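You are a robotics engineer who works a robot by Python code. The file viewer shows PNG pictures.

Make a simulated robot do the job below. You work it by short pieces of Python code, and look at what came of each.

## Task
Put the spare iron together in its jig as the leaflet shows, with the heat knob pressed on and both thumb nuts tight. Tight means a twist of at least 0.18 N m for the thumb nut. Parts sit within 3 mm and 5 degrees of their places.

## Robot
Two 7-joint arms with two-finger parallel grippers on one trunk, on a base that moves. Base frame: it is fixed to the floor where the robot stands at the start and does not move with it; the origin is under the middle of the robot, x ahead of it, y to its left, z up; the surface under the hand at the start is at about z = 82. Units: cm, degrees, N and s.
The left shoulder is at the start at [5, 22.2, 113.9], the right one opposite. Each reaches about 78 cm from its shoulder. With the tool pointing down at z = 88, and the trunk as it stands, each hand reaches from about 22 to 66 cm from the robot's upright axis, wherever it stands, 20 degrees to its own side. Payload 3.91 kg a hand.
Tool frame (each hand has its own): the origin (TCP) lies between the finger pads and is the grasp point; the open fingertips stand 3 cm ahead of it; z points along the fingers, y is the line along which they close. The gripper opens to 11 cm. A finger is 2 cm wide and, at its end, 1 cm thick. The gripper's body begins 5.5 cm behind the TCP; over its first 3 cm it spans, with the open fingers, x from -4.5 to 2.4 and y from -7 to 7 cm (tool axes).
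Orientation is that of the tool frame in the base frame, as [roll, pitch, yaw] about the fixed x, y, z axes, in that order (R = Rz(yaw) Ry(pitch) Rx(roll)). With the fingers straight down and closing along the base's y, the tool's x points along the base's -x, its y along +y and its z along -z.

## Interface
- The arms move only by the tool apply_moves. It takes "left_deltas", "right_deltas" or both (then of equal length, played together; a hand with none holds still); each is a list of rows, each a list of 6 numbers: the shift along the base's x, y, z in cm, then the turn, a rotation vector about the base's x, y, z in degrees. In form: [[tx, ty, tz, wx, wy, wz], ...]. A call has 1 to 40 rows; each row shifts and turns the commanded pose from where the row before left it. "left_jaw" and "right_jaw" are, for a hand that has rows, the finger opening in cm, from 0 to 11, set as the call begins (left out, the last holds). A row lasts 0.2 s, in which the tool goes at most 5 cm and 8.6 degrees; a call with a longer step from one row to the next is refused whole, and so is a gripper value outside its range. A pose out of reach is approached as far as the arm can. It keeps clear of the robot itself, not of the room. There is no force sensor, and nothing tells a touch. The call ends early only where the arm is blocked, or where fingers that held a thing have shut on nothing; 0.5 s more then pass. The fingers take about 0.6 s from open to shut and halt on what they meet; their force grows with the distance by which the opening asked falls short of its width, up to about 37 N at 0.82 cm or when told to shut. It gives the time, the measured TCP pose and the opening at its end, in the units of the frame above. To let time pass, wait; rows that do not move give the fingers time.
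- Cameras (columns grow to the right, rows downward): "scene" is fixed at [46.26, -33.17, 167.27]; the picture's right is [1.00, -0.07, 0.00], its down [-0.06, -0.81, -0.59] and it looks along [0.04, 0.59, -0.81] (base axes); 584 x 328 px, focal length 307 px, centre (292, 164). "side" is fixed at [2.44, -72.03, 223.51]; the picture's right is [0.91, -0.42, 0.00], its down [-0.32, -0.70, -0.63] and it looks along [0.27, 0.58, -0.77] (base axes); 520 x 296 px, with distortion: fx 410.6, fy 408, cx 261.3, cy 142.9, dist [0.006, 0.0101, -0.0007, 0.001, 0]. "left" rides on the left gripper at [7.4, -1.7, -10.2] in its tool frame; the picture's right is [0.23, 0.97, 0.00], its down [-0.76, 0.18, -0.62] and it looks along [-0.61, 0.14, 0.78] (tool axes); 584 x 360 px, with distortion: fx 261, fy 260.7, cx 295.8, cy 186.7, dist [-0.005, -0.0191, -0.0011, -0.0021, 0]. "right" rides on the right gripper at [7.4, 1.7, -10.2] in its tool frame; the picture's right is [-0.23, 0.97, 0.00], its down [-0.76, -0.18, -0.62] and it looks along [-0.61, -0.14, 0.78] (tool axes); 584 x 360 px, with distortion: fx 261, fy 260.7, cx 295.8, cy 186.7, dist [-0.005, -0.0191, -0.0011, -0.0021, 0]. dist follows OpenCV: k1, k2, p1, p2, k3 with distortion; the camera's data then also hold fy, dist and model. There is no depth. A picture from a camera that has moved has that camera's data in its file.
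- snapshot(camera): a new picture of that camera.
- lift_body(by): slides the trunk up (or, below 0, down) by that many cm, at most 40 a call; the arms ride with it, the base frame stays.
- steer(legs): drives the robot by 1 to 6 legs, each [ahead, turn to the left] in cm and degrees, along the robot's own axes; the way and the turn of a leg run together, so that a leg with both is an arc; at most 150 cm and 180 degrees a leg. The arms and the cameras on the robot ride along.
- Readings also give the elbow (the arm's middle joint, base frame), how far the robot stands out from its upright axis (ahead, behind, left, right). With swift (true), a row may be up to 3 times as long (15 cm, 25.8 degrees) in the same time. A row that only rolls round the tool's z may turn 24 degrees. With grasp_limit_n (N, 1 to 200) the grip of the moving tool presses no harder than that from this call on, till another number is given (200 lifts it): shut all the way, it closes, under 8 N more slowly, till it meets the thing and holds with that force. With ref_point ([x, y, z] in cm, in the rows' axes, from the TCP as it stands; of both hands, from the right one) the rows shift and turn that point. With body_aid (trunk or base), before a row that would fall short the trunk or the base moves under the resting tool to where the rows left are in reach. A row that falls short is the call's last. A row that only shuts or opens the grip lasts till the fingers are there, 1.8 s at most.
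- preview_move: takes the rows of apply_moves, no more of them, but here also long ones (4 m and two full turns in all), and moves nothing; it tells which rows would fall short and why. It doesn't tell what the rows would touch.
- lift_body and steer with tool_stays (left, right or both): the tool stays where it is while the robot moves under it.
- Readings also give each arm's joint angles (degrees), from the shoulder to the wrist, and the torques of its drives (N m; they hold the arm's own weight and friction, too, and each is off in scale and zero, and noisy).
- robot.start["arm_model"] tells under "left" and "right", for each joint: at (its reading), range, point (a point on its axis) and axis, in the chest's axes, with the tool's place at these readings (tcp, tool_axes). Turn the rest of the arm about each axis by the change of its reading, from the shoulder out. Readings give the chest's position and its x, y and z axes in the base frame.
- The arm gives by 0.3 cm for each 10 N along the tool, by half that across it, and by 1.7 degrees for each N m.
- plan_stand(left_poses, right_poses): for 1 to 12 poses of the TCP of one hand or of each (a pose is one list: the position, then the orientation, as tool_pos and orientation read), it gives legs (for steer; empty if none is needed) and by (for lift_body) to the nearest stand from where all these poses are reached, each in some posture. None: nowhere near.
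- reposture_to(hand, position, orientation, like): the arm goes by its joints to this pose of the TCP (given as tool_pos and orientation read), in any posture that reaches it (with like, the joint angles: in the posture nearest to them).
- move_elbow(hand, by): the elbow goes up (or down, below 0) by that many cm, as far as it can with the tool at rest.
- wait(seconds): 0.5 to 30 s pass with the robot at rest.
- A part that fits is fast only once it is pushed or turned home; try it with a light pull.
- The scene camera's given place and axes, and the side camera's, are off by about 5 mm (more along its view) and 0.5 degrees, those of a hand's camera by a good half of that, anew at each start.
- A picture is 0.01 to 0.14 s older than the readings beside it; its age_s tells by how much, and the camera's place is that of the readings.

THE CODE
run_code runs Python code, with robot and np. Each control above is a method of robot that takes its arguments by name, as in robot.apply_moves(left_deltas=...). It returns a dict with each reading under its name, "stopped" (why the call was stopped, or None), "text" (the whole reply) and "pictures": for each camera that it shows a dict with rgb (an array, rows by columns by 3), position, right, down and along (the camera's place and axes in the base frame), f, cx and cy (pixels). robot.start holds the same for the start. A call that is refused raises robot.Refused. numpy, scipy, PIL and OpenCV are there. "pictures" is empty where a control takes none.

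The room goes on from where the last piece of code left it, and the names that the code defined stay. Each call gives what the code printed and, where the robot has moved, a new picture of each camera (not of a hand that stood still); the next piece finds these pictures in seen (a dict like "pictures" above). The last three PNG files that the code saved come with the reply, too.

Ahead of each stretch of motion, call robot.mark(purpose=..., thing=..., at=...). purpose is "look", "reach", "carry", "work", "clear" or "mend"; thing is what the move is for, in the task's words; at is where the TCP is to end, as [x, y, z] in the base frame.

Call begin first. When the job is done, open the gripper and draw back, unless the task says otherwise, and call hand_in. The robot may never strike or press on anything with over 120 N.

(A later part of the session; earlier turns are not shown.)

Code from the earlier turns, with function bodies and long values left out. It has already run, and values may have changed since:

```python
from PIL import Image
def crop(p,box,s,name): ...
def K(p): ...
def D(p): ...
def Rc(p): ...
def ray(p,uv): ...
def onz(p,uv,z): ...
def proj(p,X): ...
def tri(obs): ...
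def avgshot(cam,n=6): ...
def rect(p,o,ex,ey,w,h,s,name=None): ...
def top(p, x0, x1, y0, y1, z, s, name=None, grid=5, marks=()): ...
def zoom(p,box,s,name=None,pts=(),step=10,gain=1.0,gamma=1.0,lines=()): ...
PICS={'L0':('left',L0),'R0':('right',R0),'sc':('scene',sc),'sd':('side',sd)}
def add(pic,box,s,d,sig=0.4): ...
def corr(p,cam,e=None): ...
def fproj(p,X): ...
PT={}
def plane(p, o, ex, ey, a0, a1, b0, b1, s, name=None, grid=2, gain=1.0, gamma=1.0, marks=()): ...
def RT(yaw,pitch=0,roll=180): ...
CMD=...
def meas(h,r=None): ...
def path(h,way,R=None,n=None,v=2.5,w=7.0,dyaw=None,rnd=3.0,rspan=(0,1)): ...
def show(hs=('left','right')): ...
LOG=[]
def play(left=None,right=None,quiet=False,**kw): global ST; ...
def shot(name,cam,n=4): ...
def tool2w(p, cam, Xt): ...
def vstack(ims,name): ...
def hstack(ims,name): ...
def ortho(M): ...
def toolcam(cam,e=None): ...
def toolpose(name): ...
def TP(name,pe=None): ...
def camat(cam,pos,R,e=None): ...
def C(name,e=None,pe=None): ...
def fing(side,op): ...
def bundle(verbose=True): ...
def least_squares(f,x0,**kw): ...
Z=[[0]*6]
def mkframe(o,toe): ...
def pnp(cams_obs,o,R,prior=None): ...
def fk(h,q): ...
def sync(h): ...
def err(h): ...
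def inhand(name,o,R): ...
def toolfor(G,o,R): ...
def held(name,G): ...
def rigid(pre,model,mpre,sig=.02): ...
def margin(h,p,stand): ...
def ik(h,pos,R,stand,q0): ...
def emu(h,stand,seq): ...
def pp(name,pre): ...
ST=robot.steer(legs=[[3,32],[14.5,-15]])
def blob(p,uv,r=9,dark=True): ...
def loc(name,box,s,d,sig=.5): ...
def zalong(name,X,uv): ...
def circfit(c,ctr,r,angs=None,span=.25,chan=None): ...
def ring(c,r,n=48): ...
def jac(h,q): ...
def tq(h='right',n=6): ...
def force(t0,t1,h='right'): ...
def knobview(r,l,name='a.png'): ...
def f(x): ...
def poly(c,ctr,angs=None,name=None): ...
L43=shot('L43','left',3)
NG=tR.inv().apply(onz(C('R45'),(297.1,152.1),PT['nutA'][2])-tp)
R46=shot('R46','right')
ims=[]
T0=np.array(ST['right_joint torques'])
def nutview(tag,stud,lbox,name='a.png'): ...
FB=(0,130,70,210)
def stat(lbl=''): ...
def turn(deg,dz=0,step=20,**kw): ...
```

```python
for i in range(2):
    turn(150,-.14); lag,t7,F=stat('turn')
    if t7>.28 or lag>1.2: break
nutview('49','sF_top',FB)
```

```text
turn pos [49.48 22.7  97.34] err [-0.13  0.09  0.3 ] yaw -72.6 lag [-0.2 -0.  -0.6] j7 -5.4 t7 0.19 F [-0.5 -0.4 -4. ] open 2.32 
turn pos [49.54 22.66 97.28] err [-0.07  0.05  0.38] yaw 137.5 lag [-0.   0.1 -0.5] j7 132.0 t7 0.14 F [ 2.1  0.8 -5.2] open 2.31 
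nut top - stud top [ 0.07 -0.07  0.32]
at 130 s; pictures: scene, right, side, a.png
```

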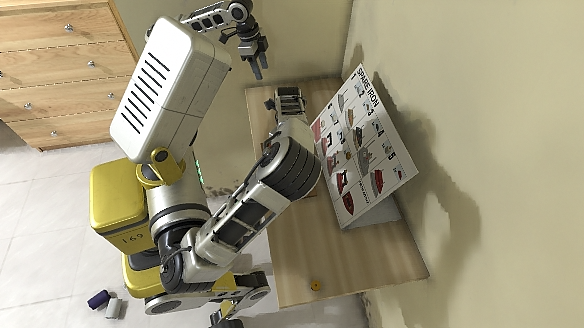

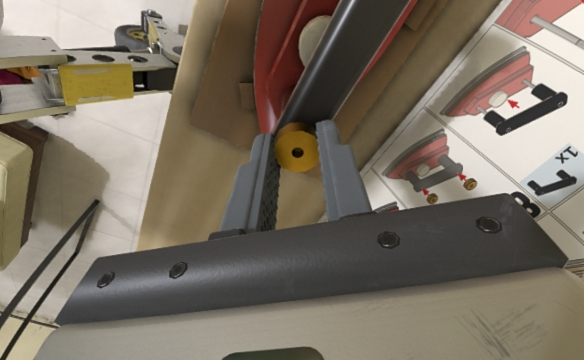

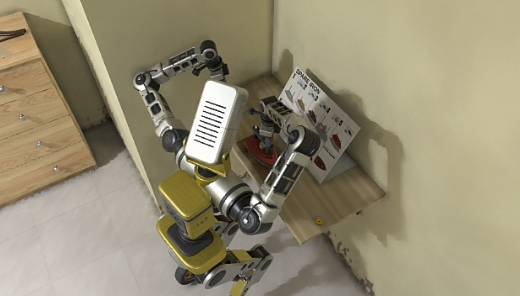

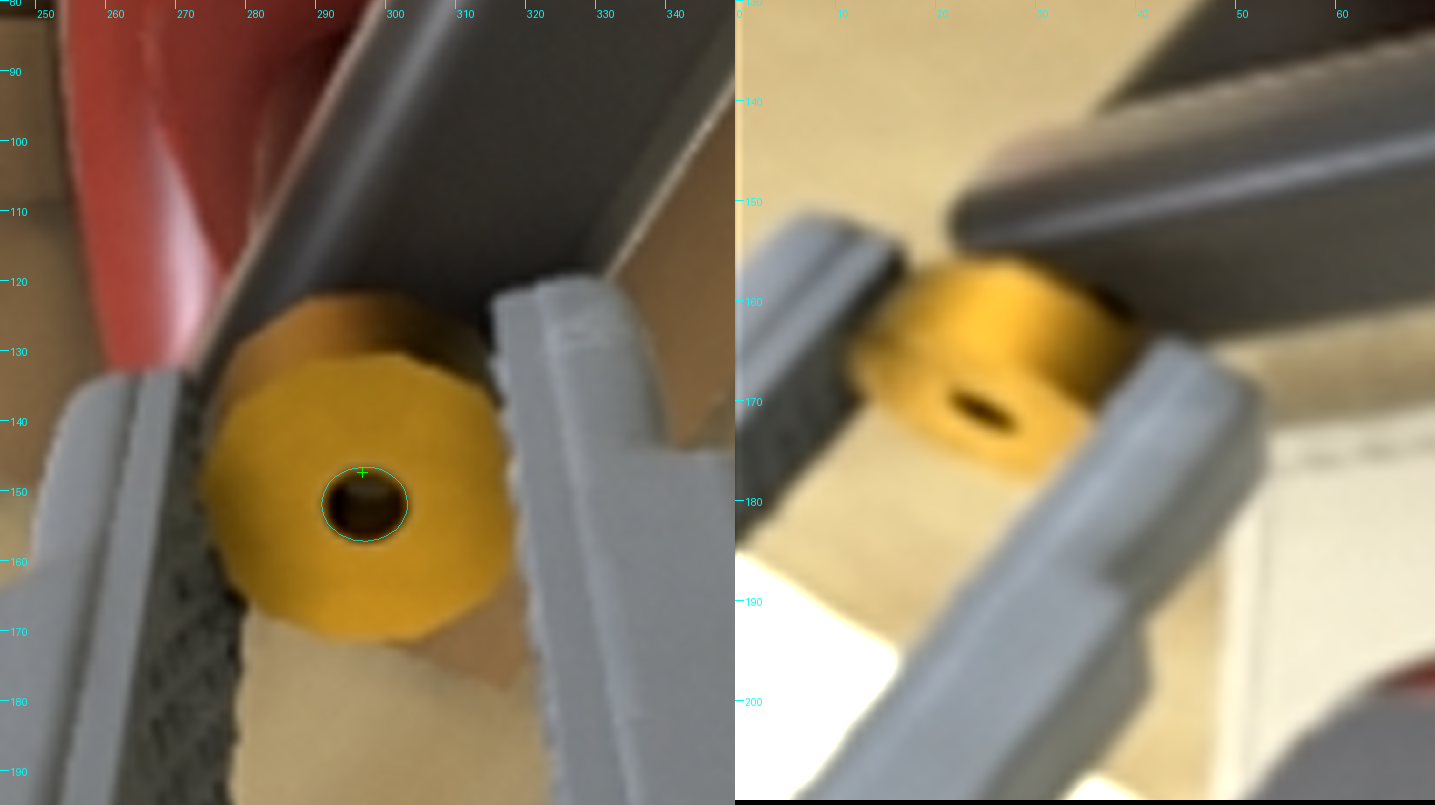

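```python
show(['right'])
def stroke(back=300,fwd=300,up=0.,dz=-.1,grip=11):
    play(right=Z,right_jaw=3.7,quiet=True)
    turn(-back,up,step=23.5);stat(' back')
    play(right=Z,right_jaw=0,grasp_limit_n=grip,quiet=True);stat(' grip')
    turn(fwd,dz);return stat('turn')
stroke(up=.3)
nutview('50','sF_top',FB);show(['right'])
```

```text
right [49.54 22.66 97.28] [179.9, 0.3, 137.5] open 2.31 | err [-0.07  0.05  0.38] [-0.01  0.11 -0.5 ]
   q [134.1, -1.0, -117.8, 93.1, 136.7, -67.5, 132.0] tq [7.79, 2.42, 2.43, -3.07, -0.03, 0.34, 0.14] elb [47.65, -4.39, 126.09]
t 130.1 stopped None chest [16.13, 6.78, 105.94]
 back pos [49.61 22.75 97.14] err [-0.    0.14 -0.06] yaw 78.2 lag [-0.1  0.2  0.2] j7 -152.4 t7 0.07 F [-0.4 -0.5  0. ] open 3.72 
 grip pos [49.56 22.77 97.15] err [-0.05  0.16 -0.05] yaw 77.9 lag [-0.1  0.2 -0.1] j7 -152.1 t7 0.07 F [-0.1 -0.7  0.5] open 2.52 
turn pos [49.56 22.63 97.11] err [-0.05  0.02  0.01] yaw 137.6 lag [ 0.   0.3 -0.4] j7 132.3 t7 0.16 F [ 1.3 -0.5  0.5] open 2.51 
nut top - stud top [ 0.12 -0.06  0.18]
right [49.56 22.63 97.11] [-180.0, 0.1, 137.6] open 2.51 | err [-0.05  0.02  0.01] [ 0.05  0.32 -0.4 ]
   q [133.5, -0.8, -117.5, 93.1, 136.2, -67.7, 132.3] tq [9.92, 3.65, 3.72, -3.07, 0.02, 0.14, 0.16] elb [48.08, -4.37, 125.7]
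t 138.3 stopped None chest [16.26, 6.85, 105.93]
at 138 s; pictures: scene, side, a.png
```

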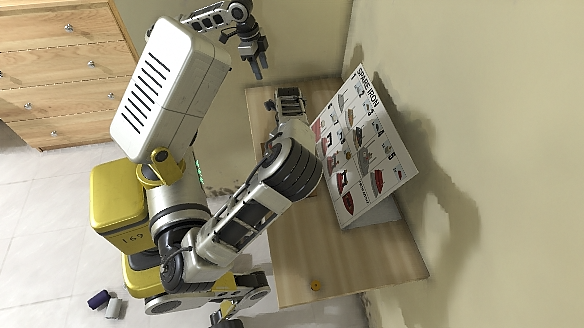

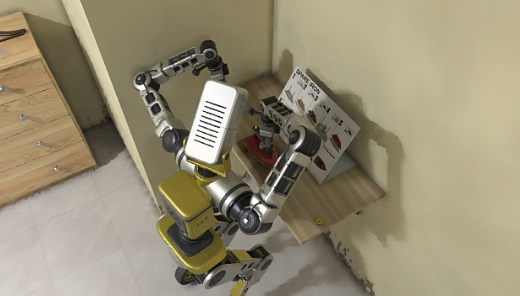

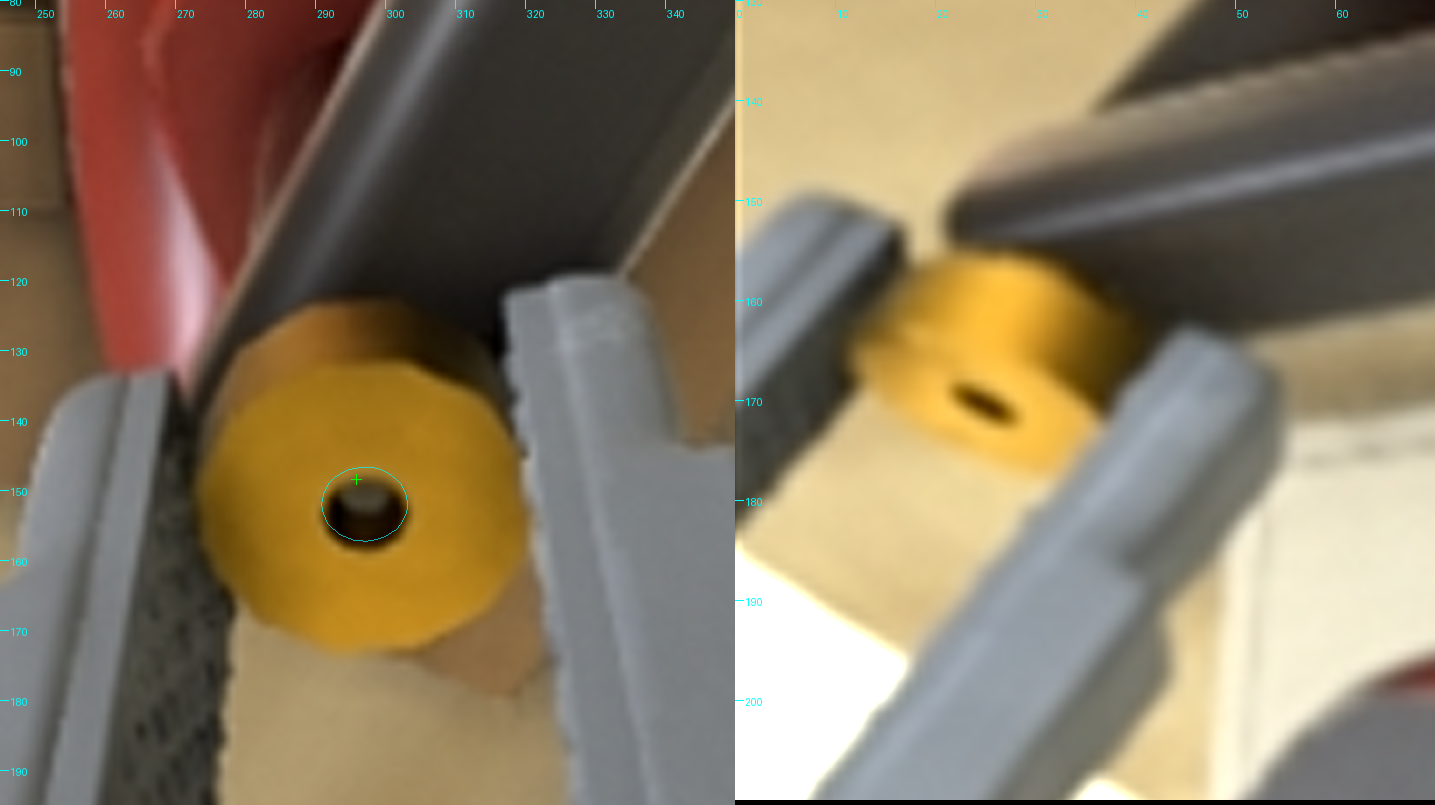

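```python
VIEW=[]
def look(tag,lbox):
    r=shot('R'+tag,'right',3);l=shot('L'+tag,'left',3)
    a=zoom(r,(265,112,330,182),5,gain=1.5,step=0);b=zoom(l,lbox,6.5,gain=1.7,step=0)
    o=Image.new('RGB',(a.width,a.height+b.height));o.paste(a,(0,0));o.paste(b,(0,a.height));VIEW.append(o);hstack(VIEW[-5:],'a.png')
FB2=(5,140,55,190)
look('50b',FB2)
print(robot.preview_move(right_deltas=[[0,0,0,0,0,60]]*5+[[0,0,0,0,0,-55]]*6)['text'])
lag,t7,F=stroke(300,330,up=.15,dz=-.1);look('51',FB2)
if t7<.24 and lag<.3:
    lag,t7,F=stroke(330,330,up=.03,dz=-.1);look('52',FB2)
```

```text
every row is in reach
 back pos [49.58 22.74 97.3 ] err [-0.03  0.13  0.05] yaw 78.4 lag [0.  0.2 0.4] j7 -152.5 t7 0.08 F [-0.5  0.1  1.1] open 3.71 
 grip pos [49.56 22.87 97.19] err [-0.05  0.26 -0.06] yaw 78.0 lag [0.1 0.1 0. ] j7 -152.1 t7 0.09 F [ 0.6 -1.1  1.1] open 2.54 
turn pos [49.42 22.68 96.94] err [-0.19  0.07 -0.21] yaw 107.8 lag [ 0.1  0.2 -0.2] j7 158.9 t7 0.16 F [0.9 0.1 1.5] open 2.37 
 back pos [49.52 22.66 97.03] err [-0.09  0.05 -0.15] yaw 78.0 lag [0.3 0.  0. ] j7 -151.6 t7 0.13 F [-0.4 -0.   0.6] open 3.68 
 grip pos [49.36 22.72 96.96] err [-0.25  0.11 -0.22] yaw 78.1 lag [0.1 0.1 0.1] j7 -151.9 t7 0.03 F [-0.8 -0.2  0.2] open 2.51 
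turn pos [49.54 22.5  96.77] err [-0.07 -0.11 -0.31] yaw 107.7 lag [-0.1  0.  -0.3] j7 159.6 t7 0.12 F [1.1 2.1 1.4] open 2.37
at 156 s; pictures: scene, right, side, a.png
```

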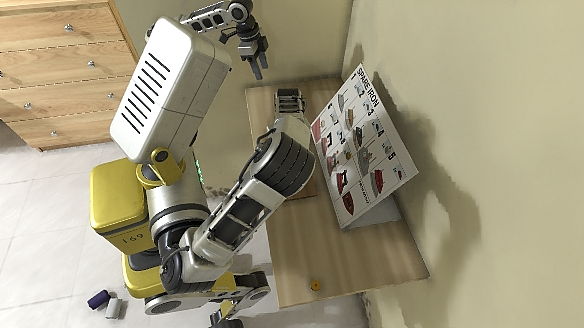

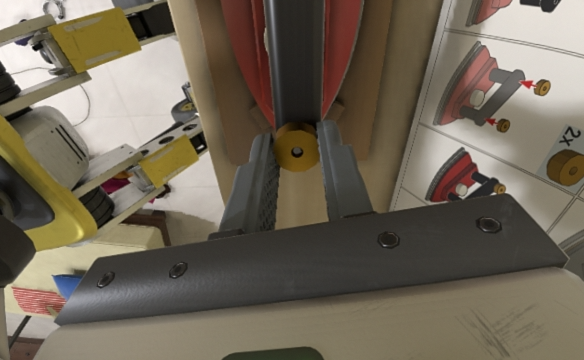

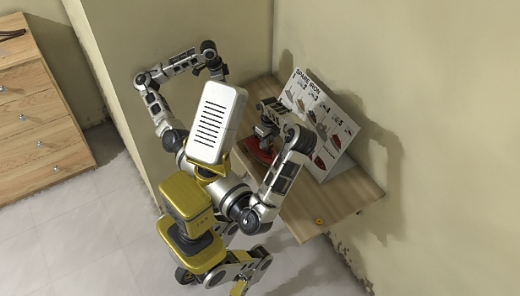

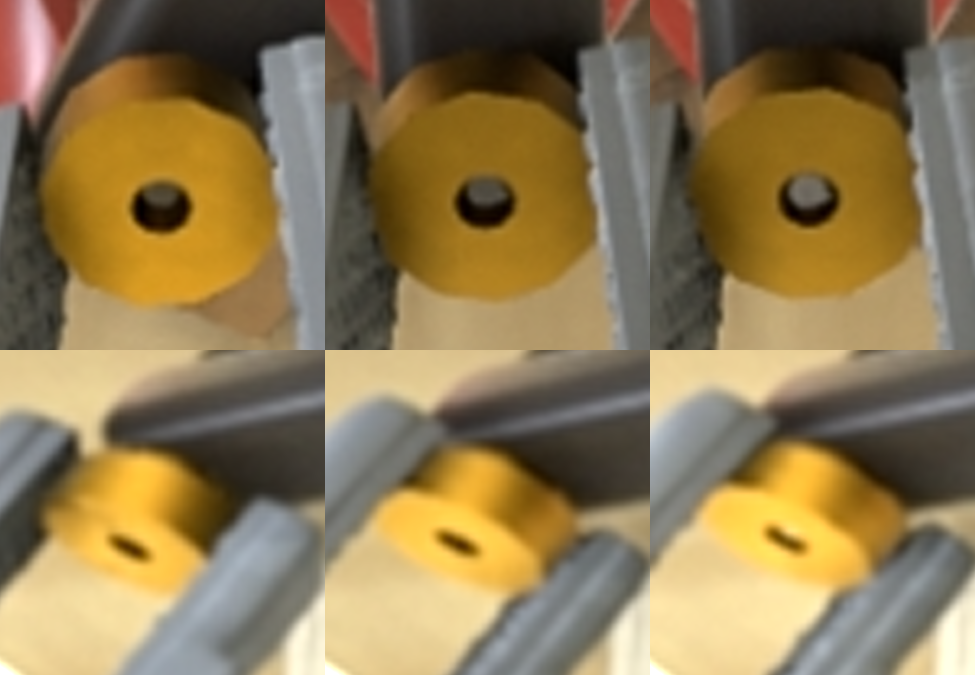

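```python
def nutpose(name):
    c=C(name);tp,tR=TP(name);x=tp+tR.apply([0,0,2.0])
    yw=tR.as_euler('xyz',degrees=True)[2];an=np.r_[np.arange(-50,40,3),np.arange(130,225,3)]+yw
    for i in range(3):
        cc,r,e,_=circfit(c,x,1.28,angs=an,span=.3 if i==0 else .15,chan=[.5,.8,-.6]); x=c['position']+(cc-c['position'])*1.278/r
    return x.round(2),tR.inv().apply(x-tp).round(2)
for n in('R47','R49','R50','R51','R52'): print(n,nutpose(n))
CMD['right'][0]=np.array([49.5,22.6,96.85])
lag,t7,F=stroke(330,330,up=.3,dz=-.1);look('53',FB2);print(nutpose('R53'))
```

```text
R47 (array([49.39, 22.65, 95.67]), array([-0.01, -0.03,  1.94]))
R49 (array([49.59, 22.56, 95.19]), array([-0.09, -0.01,  2.06]))
R50 (array([49.64, 22.56, 95.17]), array([-0.09, -0.01,  1.94]))
R51 (array([49.54, 22.44, 94.77]), array([-0.18, -0.06,  2.25]))
R52 (array([49.53, 22.52, 94.94]), array([ 0.06, -0.02,  1.86]))
 back pos [49.52 22.7  97.05] err [ 0.02  0.1  -0.1 ] yaw 78.1 lag [0.1 0.1 0.1] j7 -151.9 t7 0.05 F [-0.8 -0.6 -0.3] open 3.64 
 grip pos [49.49 22.7  97.05] err [-0.01  0.1  -0.1 ] yaw 78.2 lag [-0.   0.1  0.2] j7 -151.9 t7 0.12 F [-0.5 -0.6  1.7] open 2.55 
turn pos [49.49 22.79 96.95] err [-0.01  0.19 -0.1 ] yaw 107.9 lag [ 0.1  0.3 -0.1] j7 160.4 t7 0.17 F [4.2 0.5 1.4] open 2.47 
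(array([49.53, 22.51, 94.64]), array([-0.2 , -0.09,  2.31]))
at 165 s; pictures: scene, side, a.png
```

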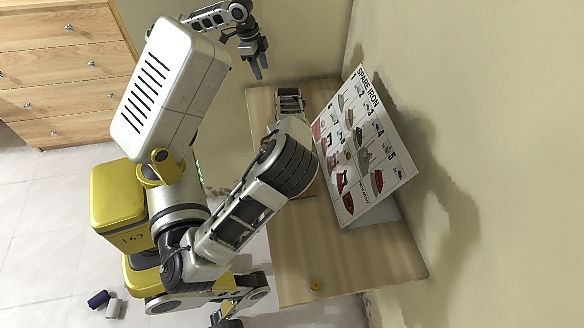

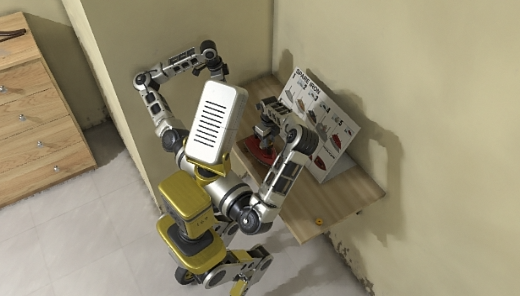

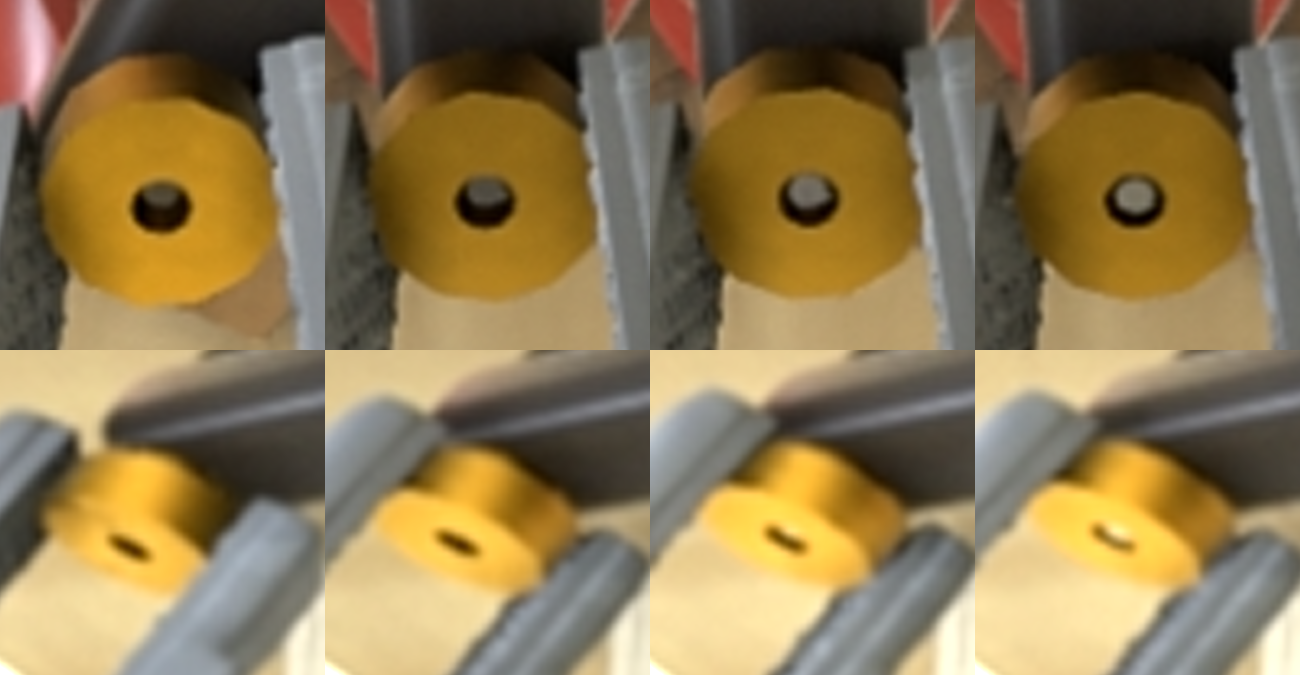

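```python
play(right=Z,right_jaw=3.7,quiet=True);stat('open')
look('54',FB2)
turn(-330,.1,step=23.5);stat(' back')
play(right=Z,right_jaw=0,grasp_limit_n=24,quiet=True);stat(' grip')
look('55',FB2)
for i in range(2):
    turn(6);stat('try')
look('56',FB2)
```

```text
open pos [49.54 22.8  96.97] err [ 0.04  0.2  -0.08] yaw 107.7 lag [ 0.  -0.1 -0.3] j7 160.8 t7 0.15 F [ 1.9 -0.6  2. ] open 3.66 
 back pos [49.48 22.71 97.07] err [-0.02  0.11 -0.08] yaw 78.2 lag [0.1 0.2 0.2] j7 -152.0 t7 0.14 F [-0.7 -0.7  0.7] open 3.66 
 grip pos [49.48 22.7  97.09] err [-0.02  0.1  -0.06] yaw 78.2 lag [0.  0.2 0.2] j7 -152.0 t7 0.04 F [-0.7 -0.4  1. ] open 2.5 
try pos [49.48 22.71 97.09] err [-0.02  0.11 -0.06] yaw 72.1 lag [-0.1  0.1  0.1] j7 -146.0 t7 0.22 F [-0.6 -0.  -0.6] open 2.5 
try pos [49.5  22.71 97.09] err [ 0.    0.11 -0.06] yaw 66.1 lag [-0.1  0.1  0.1] j7 -140.2 t7 0.16 F [ 1.4 -0.8 -0.3] open 2.42
at 171 s; pictures: scene, right, side, a.png
```

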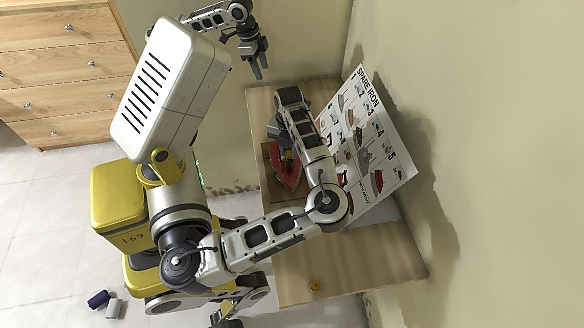

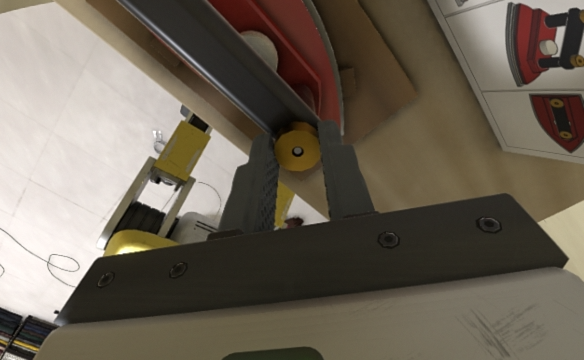

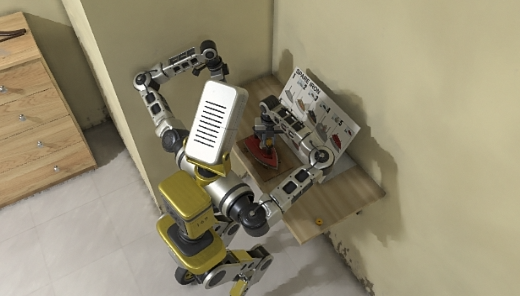

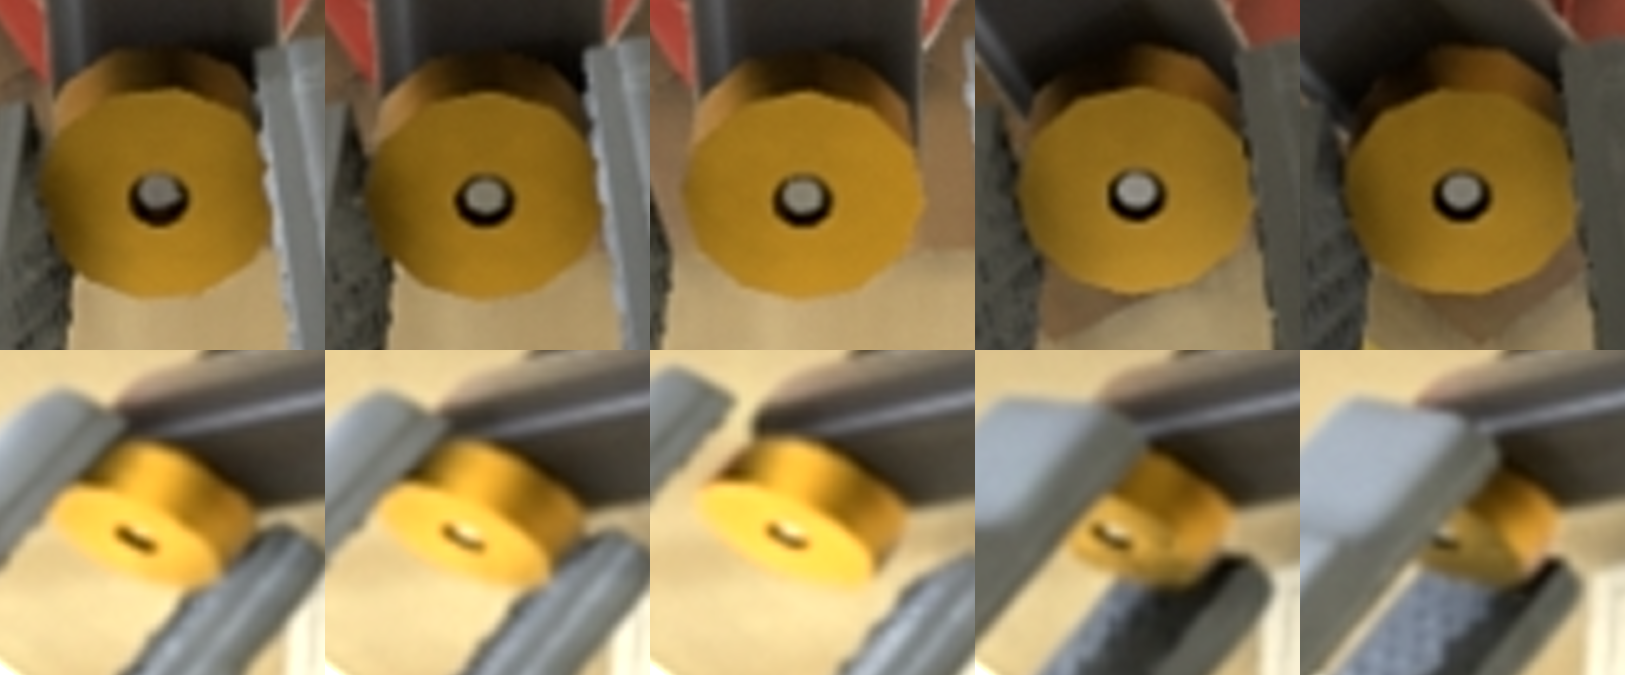

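```python
def nutang(name,z=2.05):
    c=C(name);tp,tR=TP(name);yw=tR.as_euler('xyz',degrees=True)[2];an=np.r_[np.arange(-50,45,1.5),np.arange(125,232,1.5)]+yw
    cc=tp+tR.apply([0,0,z])
    for sp in(.3,.13): cc,r,e,P_=circfit(c,cc,1.28,angs=an,span=sp,chan=[.3,1,-.8])
    v=P_-cc[:2];rr=np.linalg.norm(v,axis=1);a=np.degrees(np.arctan2(v[:,1],v[:,0]));best=[]
    for ph in np.arange(0,30,.5):
        m=r*.9886/np.cos(np.radians((a-ph+15)%30-15));A=np.c_[np.ones(len(a)),np.cos(np.radians(a)),np.sin(np.radians(a))];ok=np.abs(rr-r)<.06
        res=(rr-m)-A@np.linalg.lstsq(A[ok],(rr-m)[ok],rcond=None)[0];best.append((np.minimum(res**2,.03**2).mean(),ph))
    ph=min(best)[1];return 'yaw %.1f nut %.1f rel %.1f open %.2f (fit %.4f/%.4f)'%(yw,ph,(ph-yw)%30,PICS[name][1]['st']['right_opening'],min(best)[0]**.5,max(best)[0]**.5)
for n in['R44','R45','R46','R48','R49','R50','R51','R52','R53','R54','R55','R56']: print(n,nutang(n,4.4 if n=='R44' else 2.05))
hstack([top(C(n),49.5-1.8,49.5+1.8,22.65-1.8,22.65+1.8,95.0,110,grid=0) for n in('R53','R54','R55','R56')],'a.png')
```

```text
R44 yaw 21.2 nut 21.0 rel 29.8 open 4.44 (fit 0.0114/0.0206)
R45 yaw 21.2 nut 8.0 rel 16.8 open 2.40 (fit 0.0178/0.0195)
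R46 yaw 77.9 nut 8.5 rel 20.6 open 2.32 (fit 0.0221/0.0248)
R48 yaw 77.9 nut 9.0 rel 21.1 open 2.32 (fit 0.0106/0.0212)
R49 yaw 137.6 nut 9.5 rel 21.9 open 2.31 (fit 0.0172/0.0213)
R50 yaw 137.6 nut 6.0 rel 18.4 open 2.51 (fit 0.0158/0.0227)
R51 yaw 107.9 nut 26.5 rel 8.6 open 2.37 (fit 0.0187/0.0227)
R52 yaw 107.7 nut 11.5 rel 23.8 open 2.37 (fit 0.0205/0.0240)
R53 yaw 107.9 nut 18.5 rel 0.6 open 2.47 (fit 0.0195/0.0231)
R54 yaw 107.7 nut 18.0 rel 0.3 open 3.66 (fit 0.0167/0.0219)
R55 yaw 78.3 nut 18.5 rel 0.2 open 2.50 (fit 0.0089/0.0221)
R56 yaw 66.1 nut 19.0 rel 12.9 open 2.42 (fit 0.0107/0.0217)
at 171 s; pictures: a.png
```

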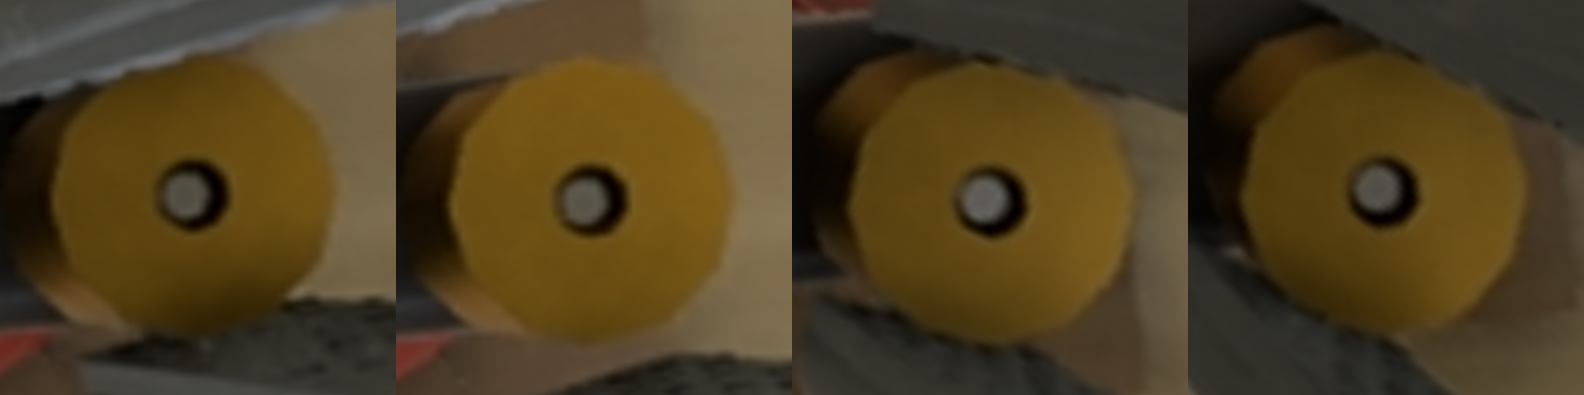

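```python
idle=[r['right_joint torques'][6] for r in LOG if r['right_opening']>3.5];print('idle t7',np.mean(idle).round(3),np.std(idle).round(3))
play(right=Z,right_jaw=0,grasp_limit_n=200,quiet=True);stat('grip')
for i in range(6):
    turn(7);lag,t7,F=stat('tighten')
    shot('Rt%d'%i,'right',2);print('    ',nutang('Rt%d'%i))
    if t7>.42: break
look('57',FB2)
```

```text
idle t7 0.086 0.046
grip pos [49.5  22.71 97.09] err [ 0.    0.11 -0.06] yaw 66.0 lag [-0.1  0.1 -0. ] j7 -140.0 t7 0.08 F [ 0.4 -0.7  1.1] open 2.43 
tighten pos [49.53 22.74 97.09] err [ 0.03  0.14 -0.06] yaw 58.7 lag [ 0.1  0.3 -0.3] j7 -133.3 t7 0.0 F [ 2.2 -1.3  1.3] open 2.36 
     yaw 58.7 nut 17.5 rel 18.8 open 2.36 (fit 0.0152/0.0236)
tighten pos [49.53 22.72 97.09] err [ 0.03  0.12 -0.06] yaw 52.4 lag [0.  0.1 0.4] j7 -126.8 t7 0.4 F [ 0.2 -0.8  1.7] open 2.33 
     yaw 52.4 nut 14.0 rel 21.6 open 2.33 (fit 0.0148/0.0227)
tighten pos [49.53 22.72 97.09] err [ 0.03  0.12 -0.06] yaw 45.3 lag [0.1 0.  0.3] j7 -119.9 t7 0.48 F [-0.2 -0.2  0.7] open 2.28 
     yaw 45.3 nut 8.0 rel 22.7 open 2.28 (fit 0.0161/0.0225)
at 173 s; pictures: scene, right, side, a.png
```

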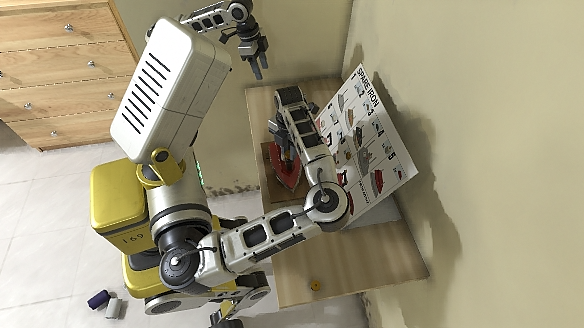

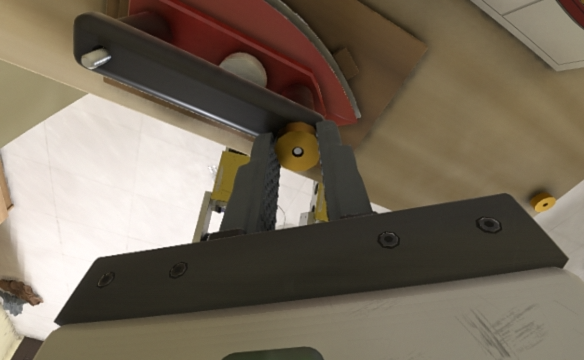

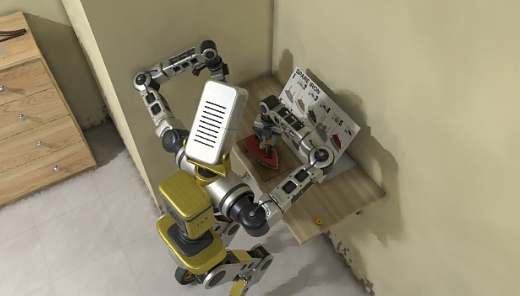

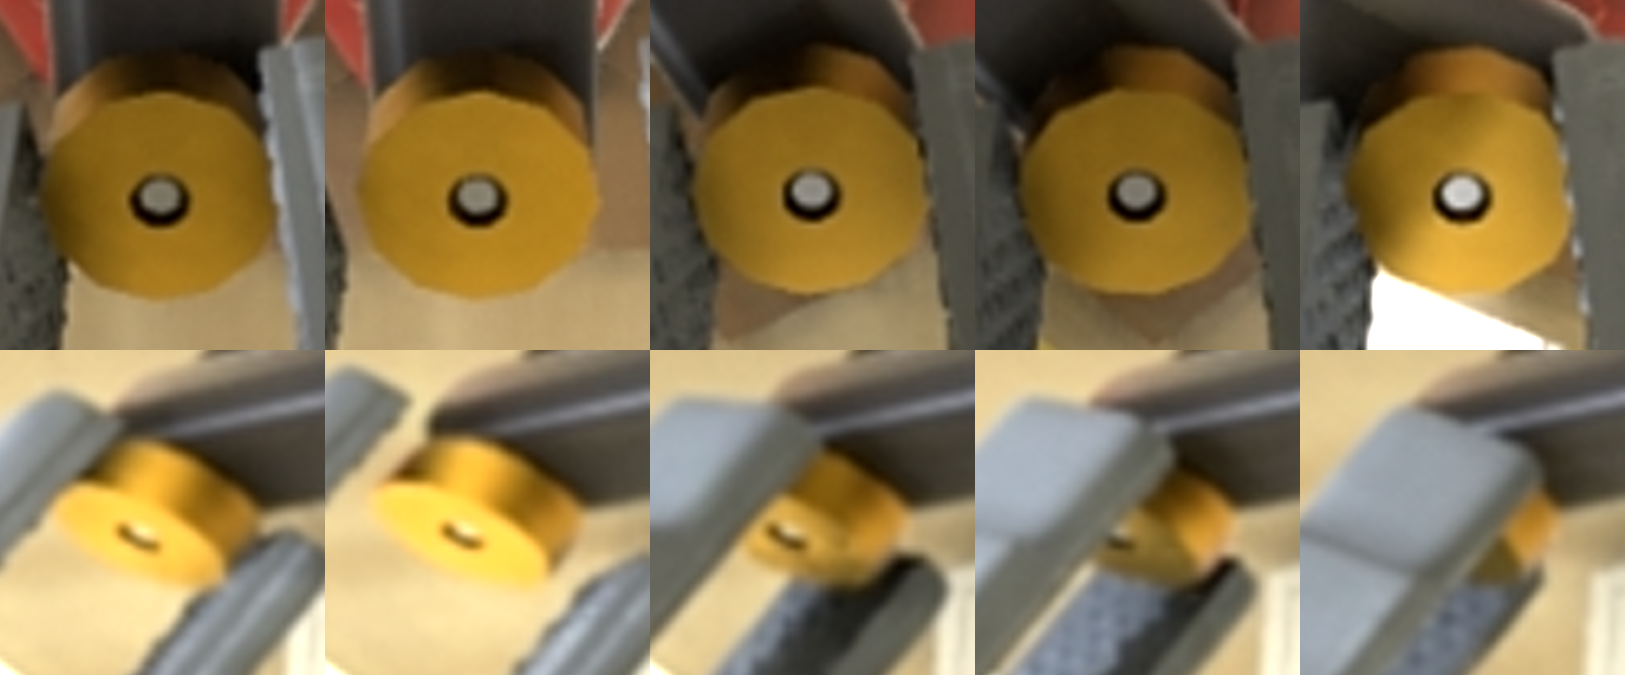

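```python
robot.mark(purpose='clear',thing='thumb nut',at=[49.5,22.6,101])
play(right=Z,right_jaw=4.5,quiet=True);stat('open');shot('R58','right',3);print(nutang('R58'))
robot.mark(purpose='reach',thing='second thumb nut',at=[54.1,-12.6,85.3])
c=CMD['right'][0];nb=PT['nutB']
rows=path('right',[c+[0,0,4],[53,-8,99],nb+[0,0,4.7]],RT(23),v=3.6,rnd=2.5)
t=robot.preview_move(right_deltas=rows.tolist()+[[0,0,-2.8,0,0,0]])['text'];print(len(rows),t)
if t.startswith('every'): play(right=rows)
R59=shot('R59','right');L59=shot('L59','left')
hstack([zoom(R59,(230,70,370,200),5,pts=pp('R59',['nutB'])),zoom(L59,(0,125,75,195),10,gain=1.7)],'a.png')
```

```text
open pos [49.59 22.74 97.18] err [0.09 0.14 0.03] yaw 44.9 lag [ 0.   0.1 -0.1] j7 -119.4 t7 0.14 F [-0.6 -0.2  0.2] open 4.53 
yaw 44.9 nut 8.0 rel 23.1 open 4.53 (fit 0.0123/0.0226)
16 every row is in reach
right [ 54.02 -12.56  88.07] [-179.9, 0.0, 23.1] open 4.53 | err [-0.08  0.01  0.02] [0.09 0.04 0.1 ]
   q [88.9, 80.8, -85.8, 133.8, 92.0, -92.3, -133.2] tq [4.95, 0.39, 4.64, -0.41, -0.08, 0.13, 0.16] elb [42.33, -39.08, 105.58]
t 177.1 stopped None chest [16.28, 6.9, 105.8]
at 177 s; pictures: scene, right, side, a.png
```

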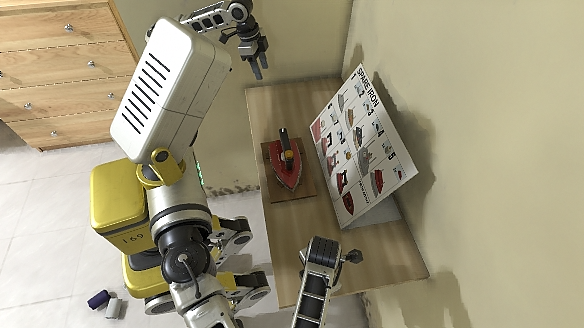

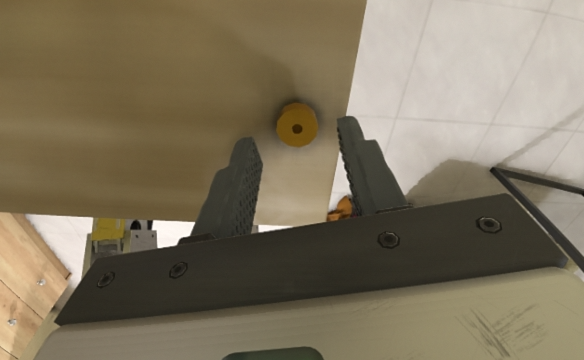

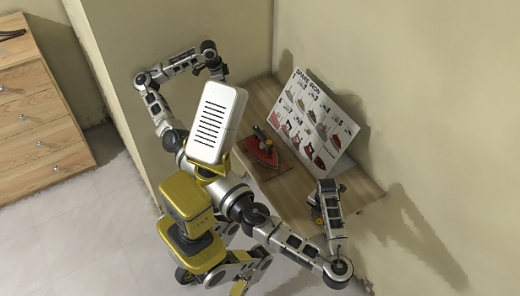

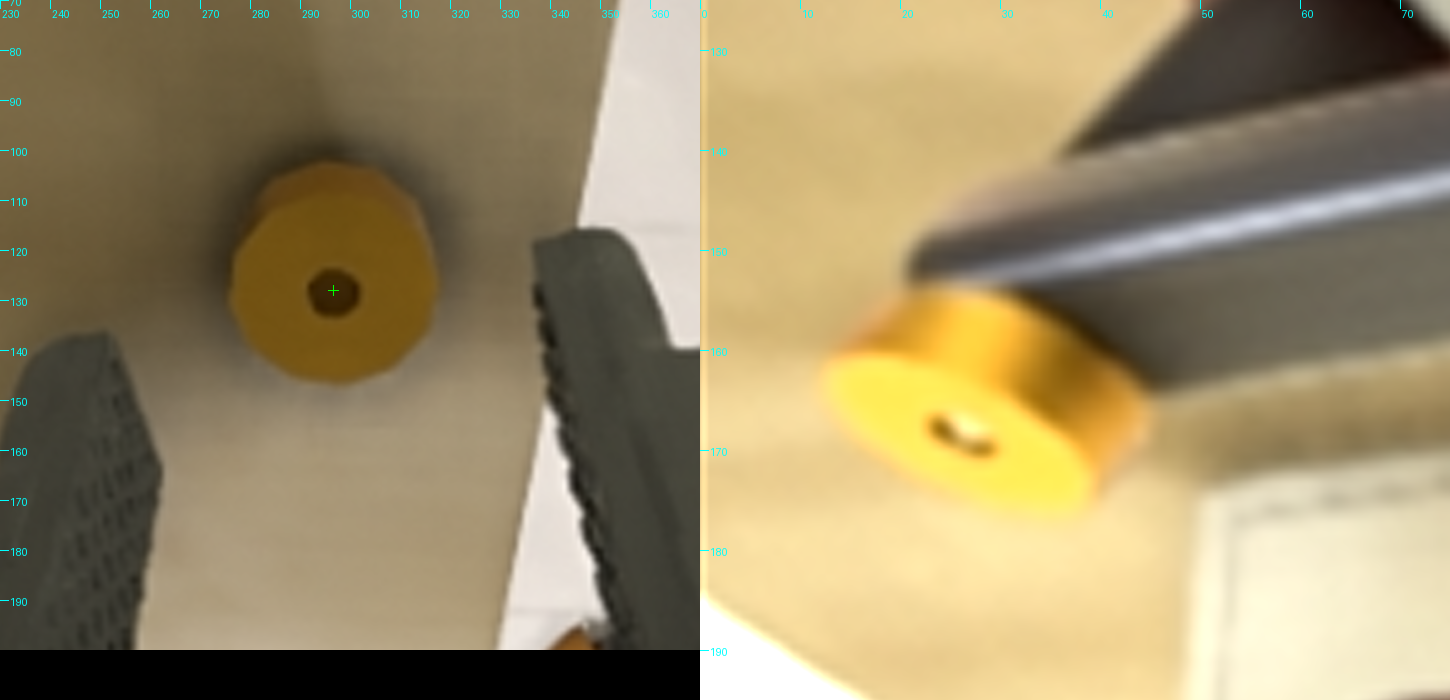

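```python
loc('R59',(230,70),5,dict(nutB=(333,293)))
d=PT['nutB']+[0,0,2.02]-TP('R59')[0]
play(right=path('right',[CMD['right'][0]+d],v=1.2))
if np.abs(err('right')).max()<.35: play(right=Z,right_jaw=0,grasp_limit_n=200)
R60=shot('R60','right');u=blob(R60,(297,152),9);tp,tR=TP('R60');NG=tR.inv().apply(onz(C('R60'),u,PT['nutB'][2])-tp);print(u,NG,nutang('R60'))
R=RT(70);p=PT['sR_top']+[0,0,1.15+2.9]-R.apply(NG)
c=CMD['right'][0]
rows=path('right',[c+[-.5,2,11],[50.5,14,101.3],p],R,v=3.6,w=8,rnd=6,rspan=(.2,.95))
t=robot.preview_move(right_deltas=rows.tolist()+[[0,0,-3.6,0,0,0]]+[[0,0,-.05,0,0,-30]]*11)['text'];print(len(rows),t)
if t.startswith('every') and 2.2<ST['right_opening']<2.7 and np.abs(NG[:2]).max()<.25:
    robot.mark(purpose='carry',thing='second thumb nut',at=(p-[0,0,3.5]).round(1).tolist())
    play(right=rows)
    R61=shot('R61','right');L61=shot('L61','left')
    tp,tR=TP('R61');n3=tp+tR.apply(NG);print(PT['sR_top']-n3,blob(R61,(297,152),9),nutang('R61'))
    hstack([zoom(R61,(245,70,350,190),8,pts=pp('R61',['sR_top']),gain=1.4,lines=[fproj(C('R61'),ring(n3,.33))]),zoom(L61,(45,125,135,225),7,gain=1.5,pts=pp('L61',['sR_top']),lines=[fproj(C('L61'),ring(n3-[0,0,z],1.28)) for z in(0,1.1)])],'a.png')
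```

```text
R59 pose fix [ 0.02  0.   -0.01  0.   -0.   -0.  ] res [ 0.  -0.1]
right [ 54.28 -12.5   85.36] [-179.9, 0.0, 23.2] open 4.53 | err [ 0.17  0.02 -0.05] [0.09 0.04 0.2 ]
   q [85.1, 80.5, -88.1, 133.5, 87.4, -88.4, -133.2] tq [5.28, 1.93, 4.92, 0.66, 0.1, -0.03, 0.14] elb [42.46, -38.96, 105.24]
t 178.3 stopped None chest [16.29, 6.9, 105.8]
right [ 54.27 -12.5   85.38] [-179.9, 0.0, 23.1] open 2.47 | err [ 0.16  0.02 -0.03] [0.09 0.04 0.1 ]
   q [85.1, 80.5, -88.1, 133.6, 87.4, -88.4, -133.2] tq [5.22, 0.92, 5.03, 0.09, 0.01, 0.13, 0.07] elb [42.46, -38.96, 105.24]
t 178.9 stopped None chest [16.29, 6.9, 105.8]
[297.6852827  152.82943374] [-0.14733071 -0.01741779  2.08184889] yaw 23.1 nut 25.5 rel 2.4 open 2.47 (fit 0.0199/0.0215)
19 every row is in reach
right [ 48.19  33.06 101.12] [-179.8, -0.3, 70.0] open 2.47 | err [-0.13 -0.07  0.05] [0.35 0.09 0.  ]
   q [107.0, -17.1, -81.4, 60.9, 102.8, -100.5, -152.8] tq [10.38, 3.18, 5.1, -1.65, -0.09, 0.27, -0.01] elb [49.62, 4.85, 114.43]
t 183.2 stopped None chest [16.24, 6.77, 105.85]
[ 0.06628814  0.00862473 -4.09470425] [297.6423345  152.74603906] yaw 70.0 nut 14.5 rel 4.5 open 2.47 (fit 0.0173/0.0205)
at 183 s; pictures: scene, right, side, a.png
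```

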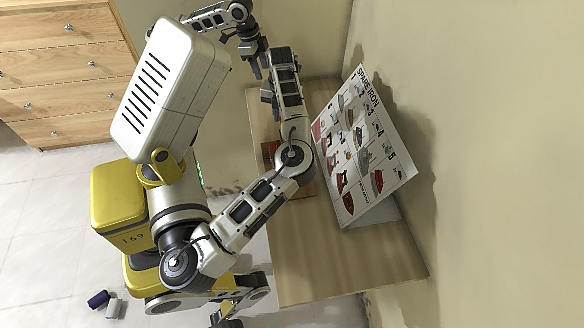

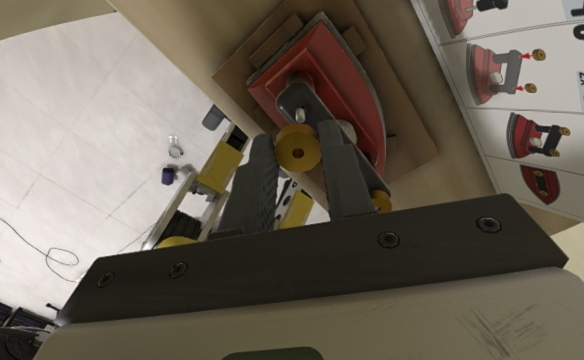

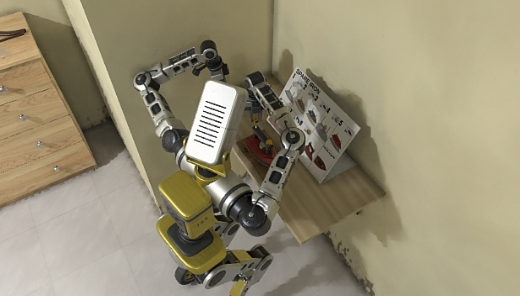

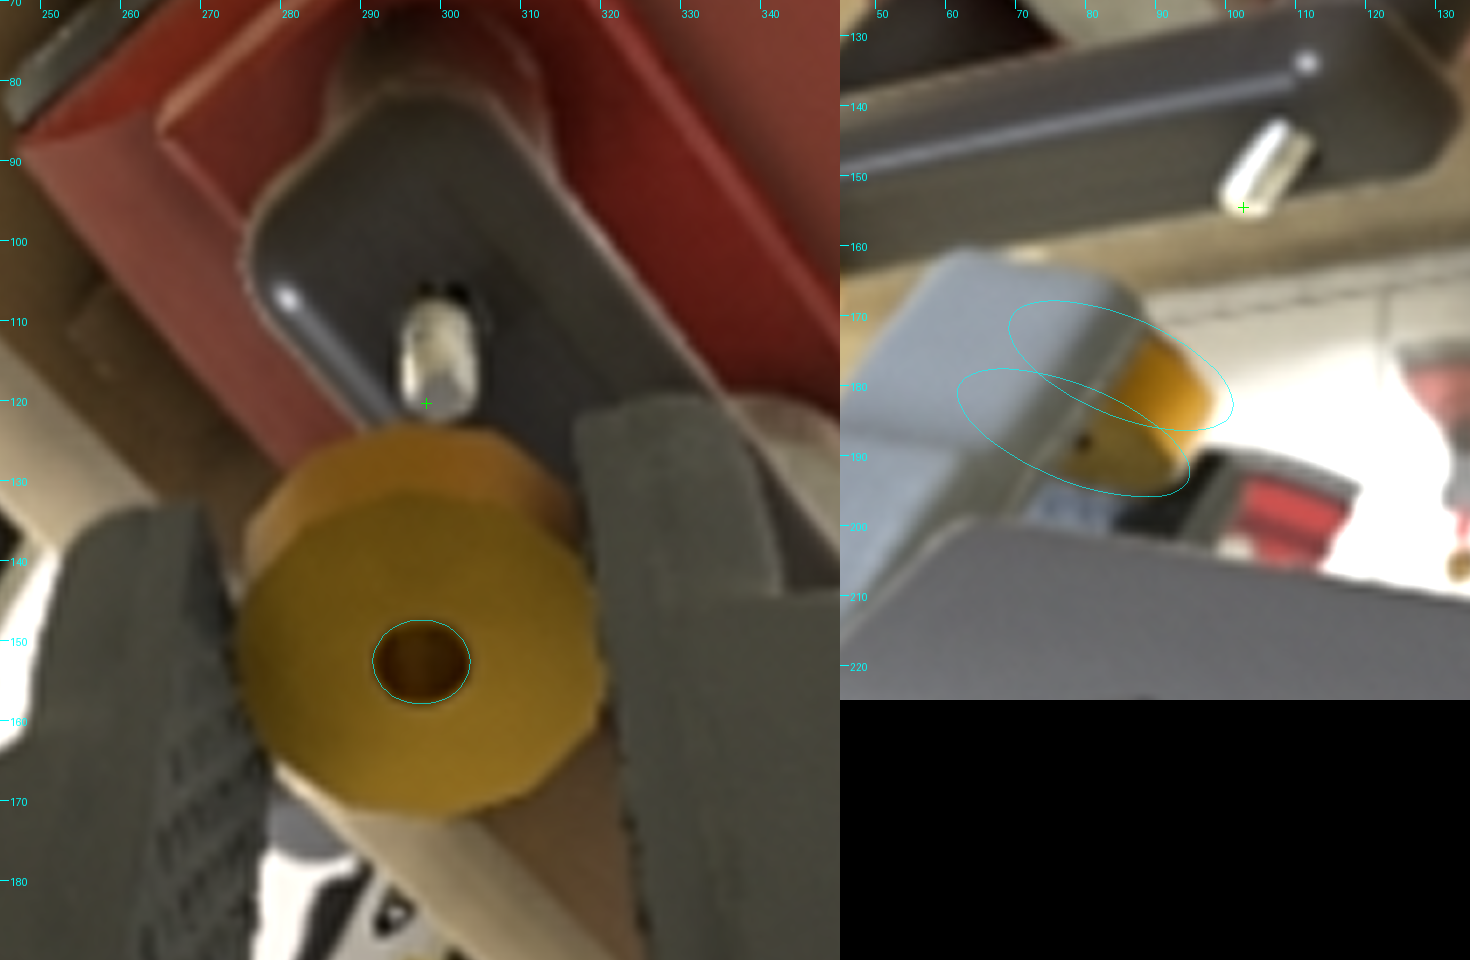

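```python
loc('R61',(245,70),8,dict(sR_top=(439,395)))
tp,tR=TP('R61')
print(PT['sR_top'], PT['sR_top']-(tp+tR.apply(NG)))
show(['right'])
print(CMD)
```

```text
R61 pose fix [-0.1   0.    0.02  0.    0.01 -0.  ] res [-0.2  0.1]
[48.25583502 32.99417525 94.93733839] [ 0.16776635  0.00513251 -4.11681277]
right [ 48.19  33.06 101.12] [-179.8, -0.3, 70.0] open 2.47 | err [-0.13 -0.07  0.05] [0.35 0.09 0.  ]
   q [107.0, -17.1, -81.4, 60.9, 102.8, -100.5, -152.8] tq [10.38, 3.18, 5.1, -1.65, -0.09, 0.27, -0.01] elb [49.62, 4.85, 114.43]
t 183.2 stopped None chest [16.24, 6.77, 105.85]
{'left': [array([ 42.,  53., 104.]), Rotation.from_matrix(array([[-0.91560836,  0.34202014,  0.21138485],
                            [ 0.33325419,  0.93969262, -0.07693779],
                            [-0.22495105,  0.        , -0.97437006]]))], 'right': [array([ 48.32259246,  33.12666359, 101.06918728]), Rotation.from_matrix(array([[ 0.34202014,  0.93969262,  0.        ],
                            [ 0.93969262, -0.34202014, -0.        ],
                            [ 0.        ,  0.        , -1.        ]]))]}
at 183 s; pictures: none, as the robot has not moved
```

```python
robot.mark(purpose="carry",thing="second thumb nut onto the rear stud",at=[48.36,33.07,97.4])
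play(right=[[.06,0,-.6,0,0,0],[.07,.01,-1.0,0,0,0],[.04,0,-.6,0,0,0],[0,0,-.25,0,0,0]])
T0=np.array(ST['right_joint torques'])
nutview('62','sR_top',(75,120,135,190))
```

```text
right [48.44 33.16 98.62] [-179.8, -0.3, 69.9] open 2.47 | err [-0.05  0.02  0.  ] [ 0.35  0.09 -0.1 ]
   q [104.1, -16.4, -83.0, 62.9, 100.9, -98.4, -152.2] tq [10.4, 3.45, 4.63, -0.59, -0.08, 0.11, 0.13] elb [50.8, 4.68, 113.02]
t 184.3 stopped None chest [16.24, 6.78, 105.85]
nut top - stud top [0.15 0.   1.65]
at 184 s; pictures: scene, right, side, a.png
```

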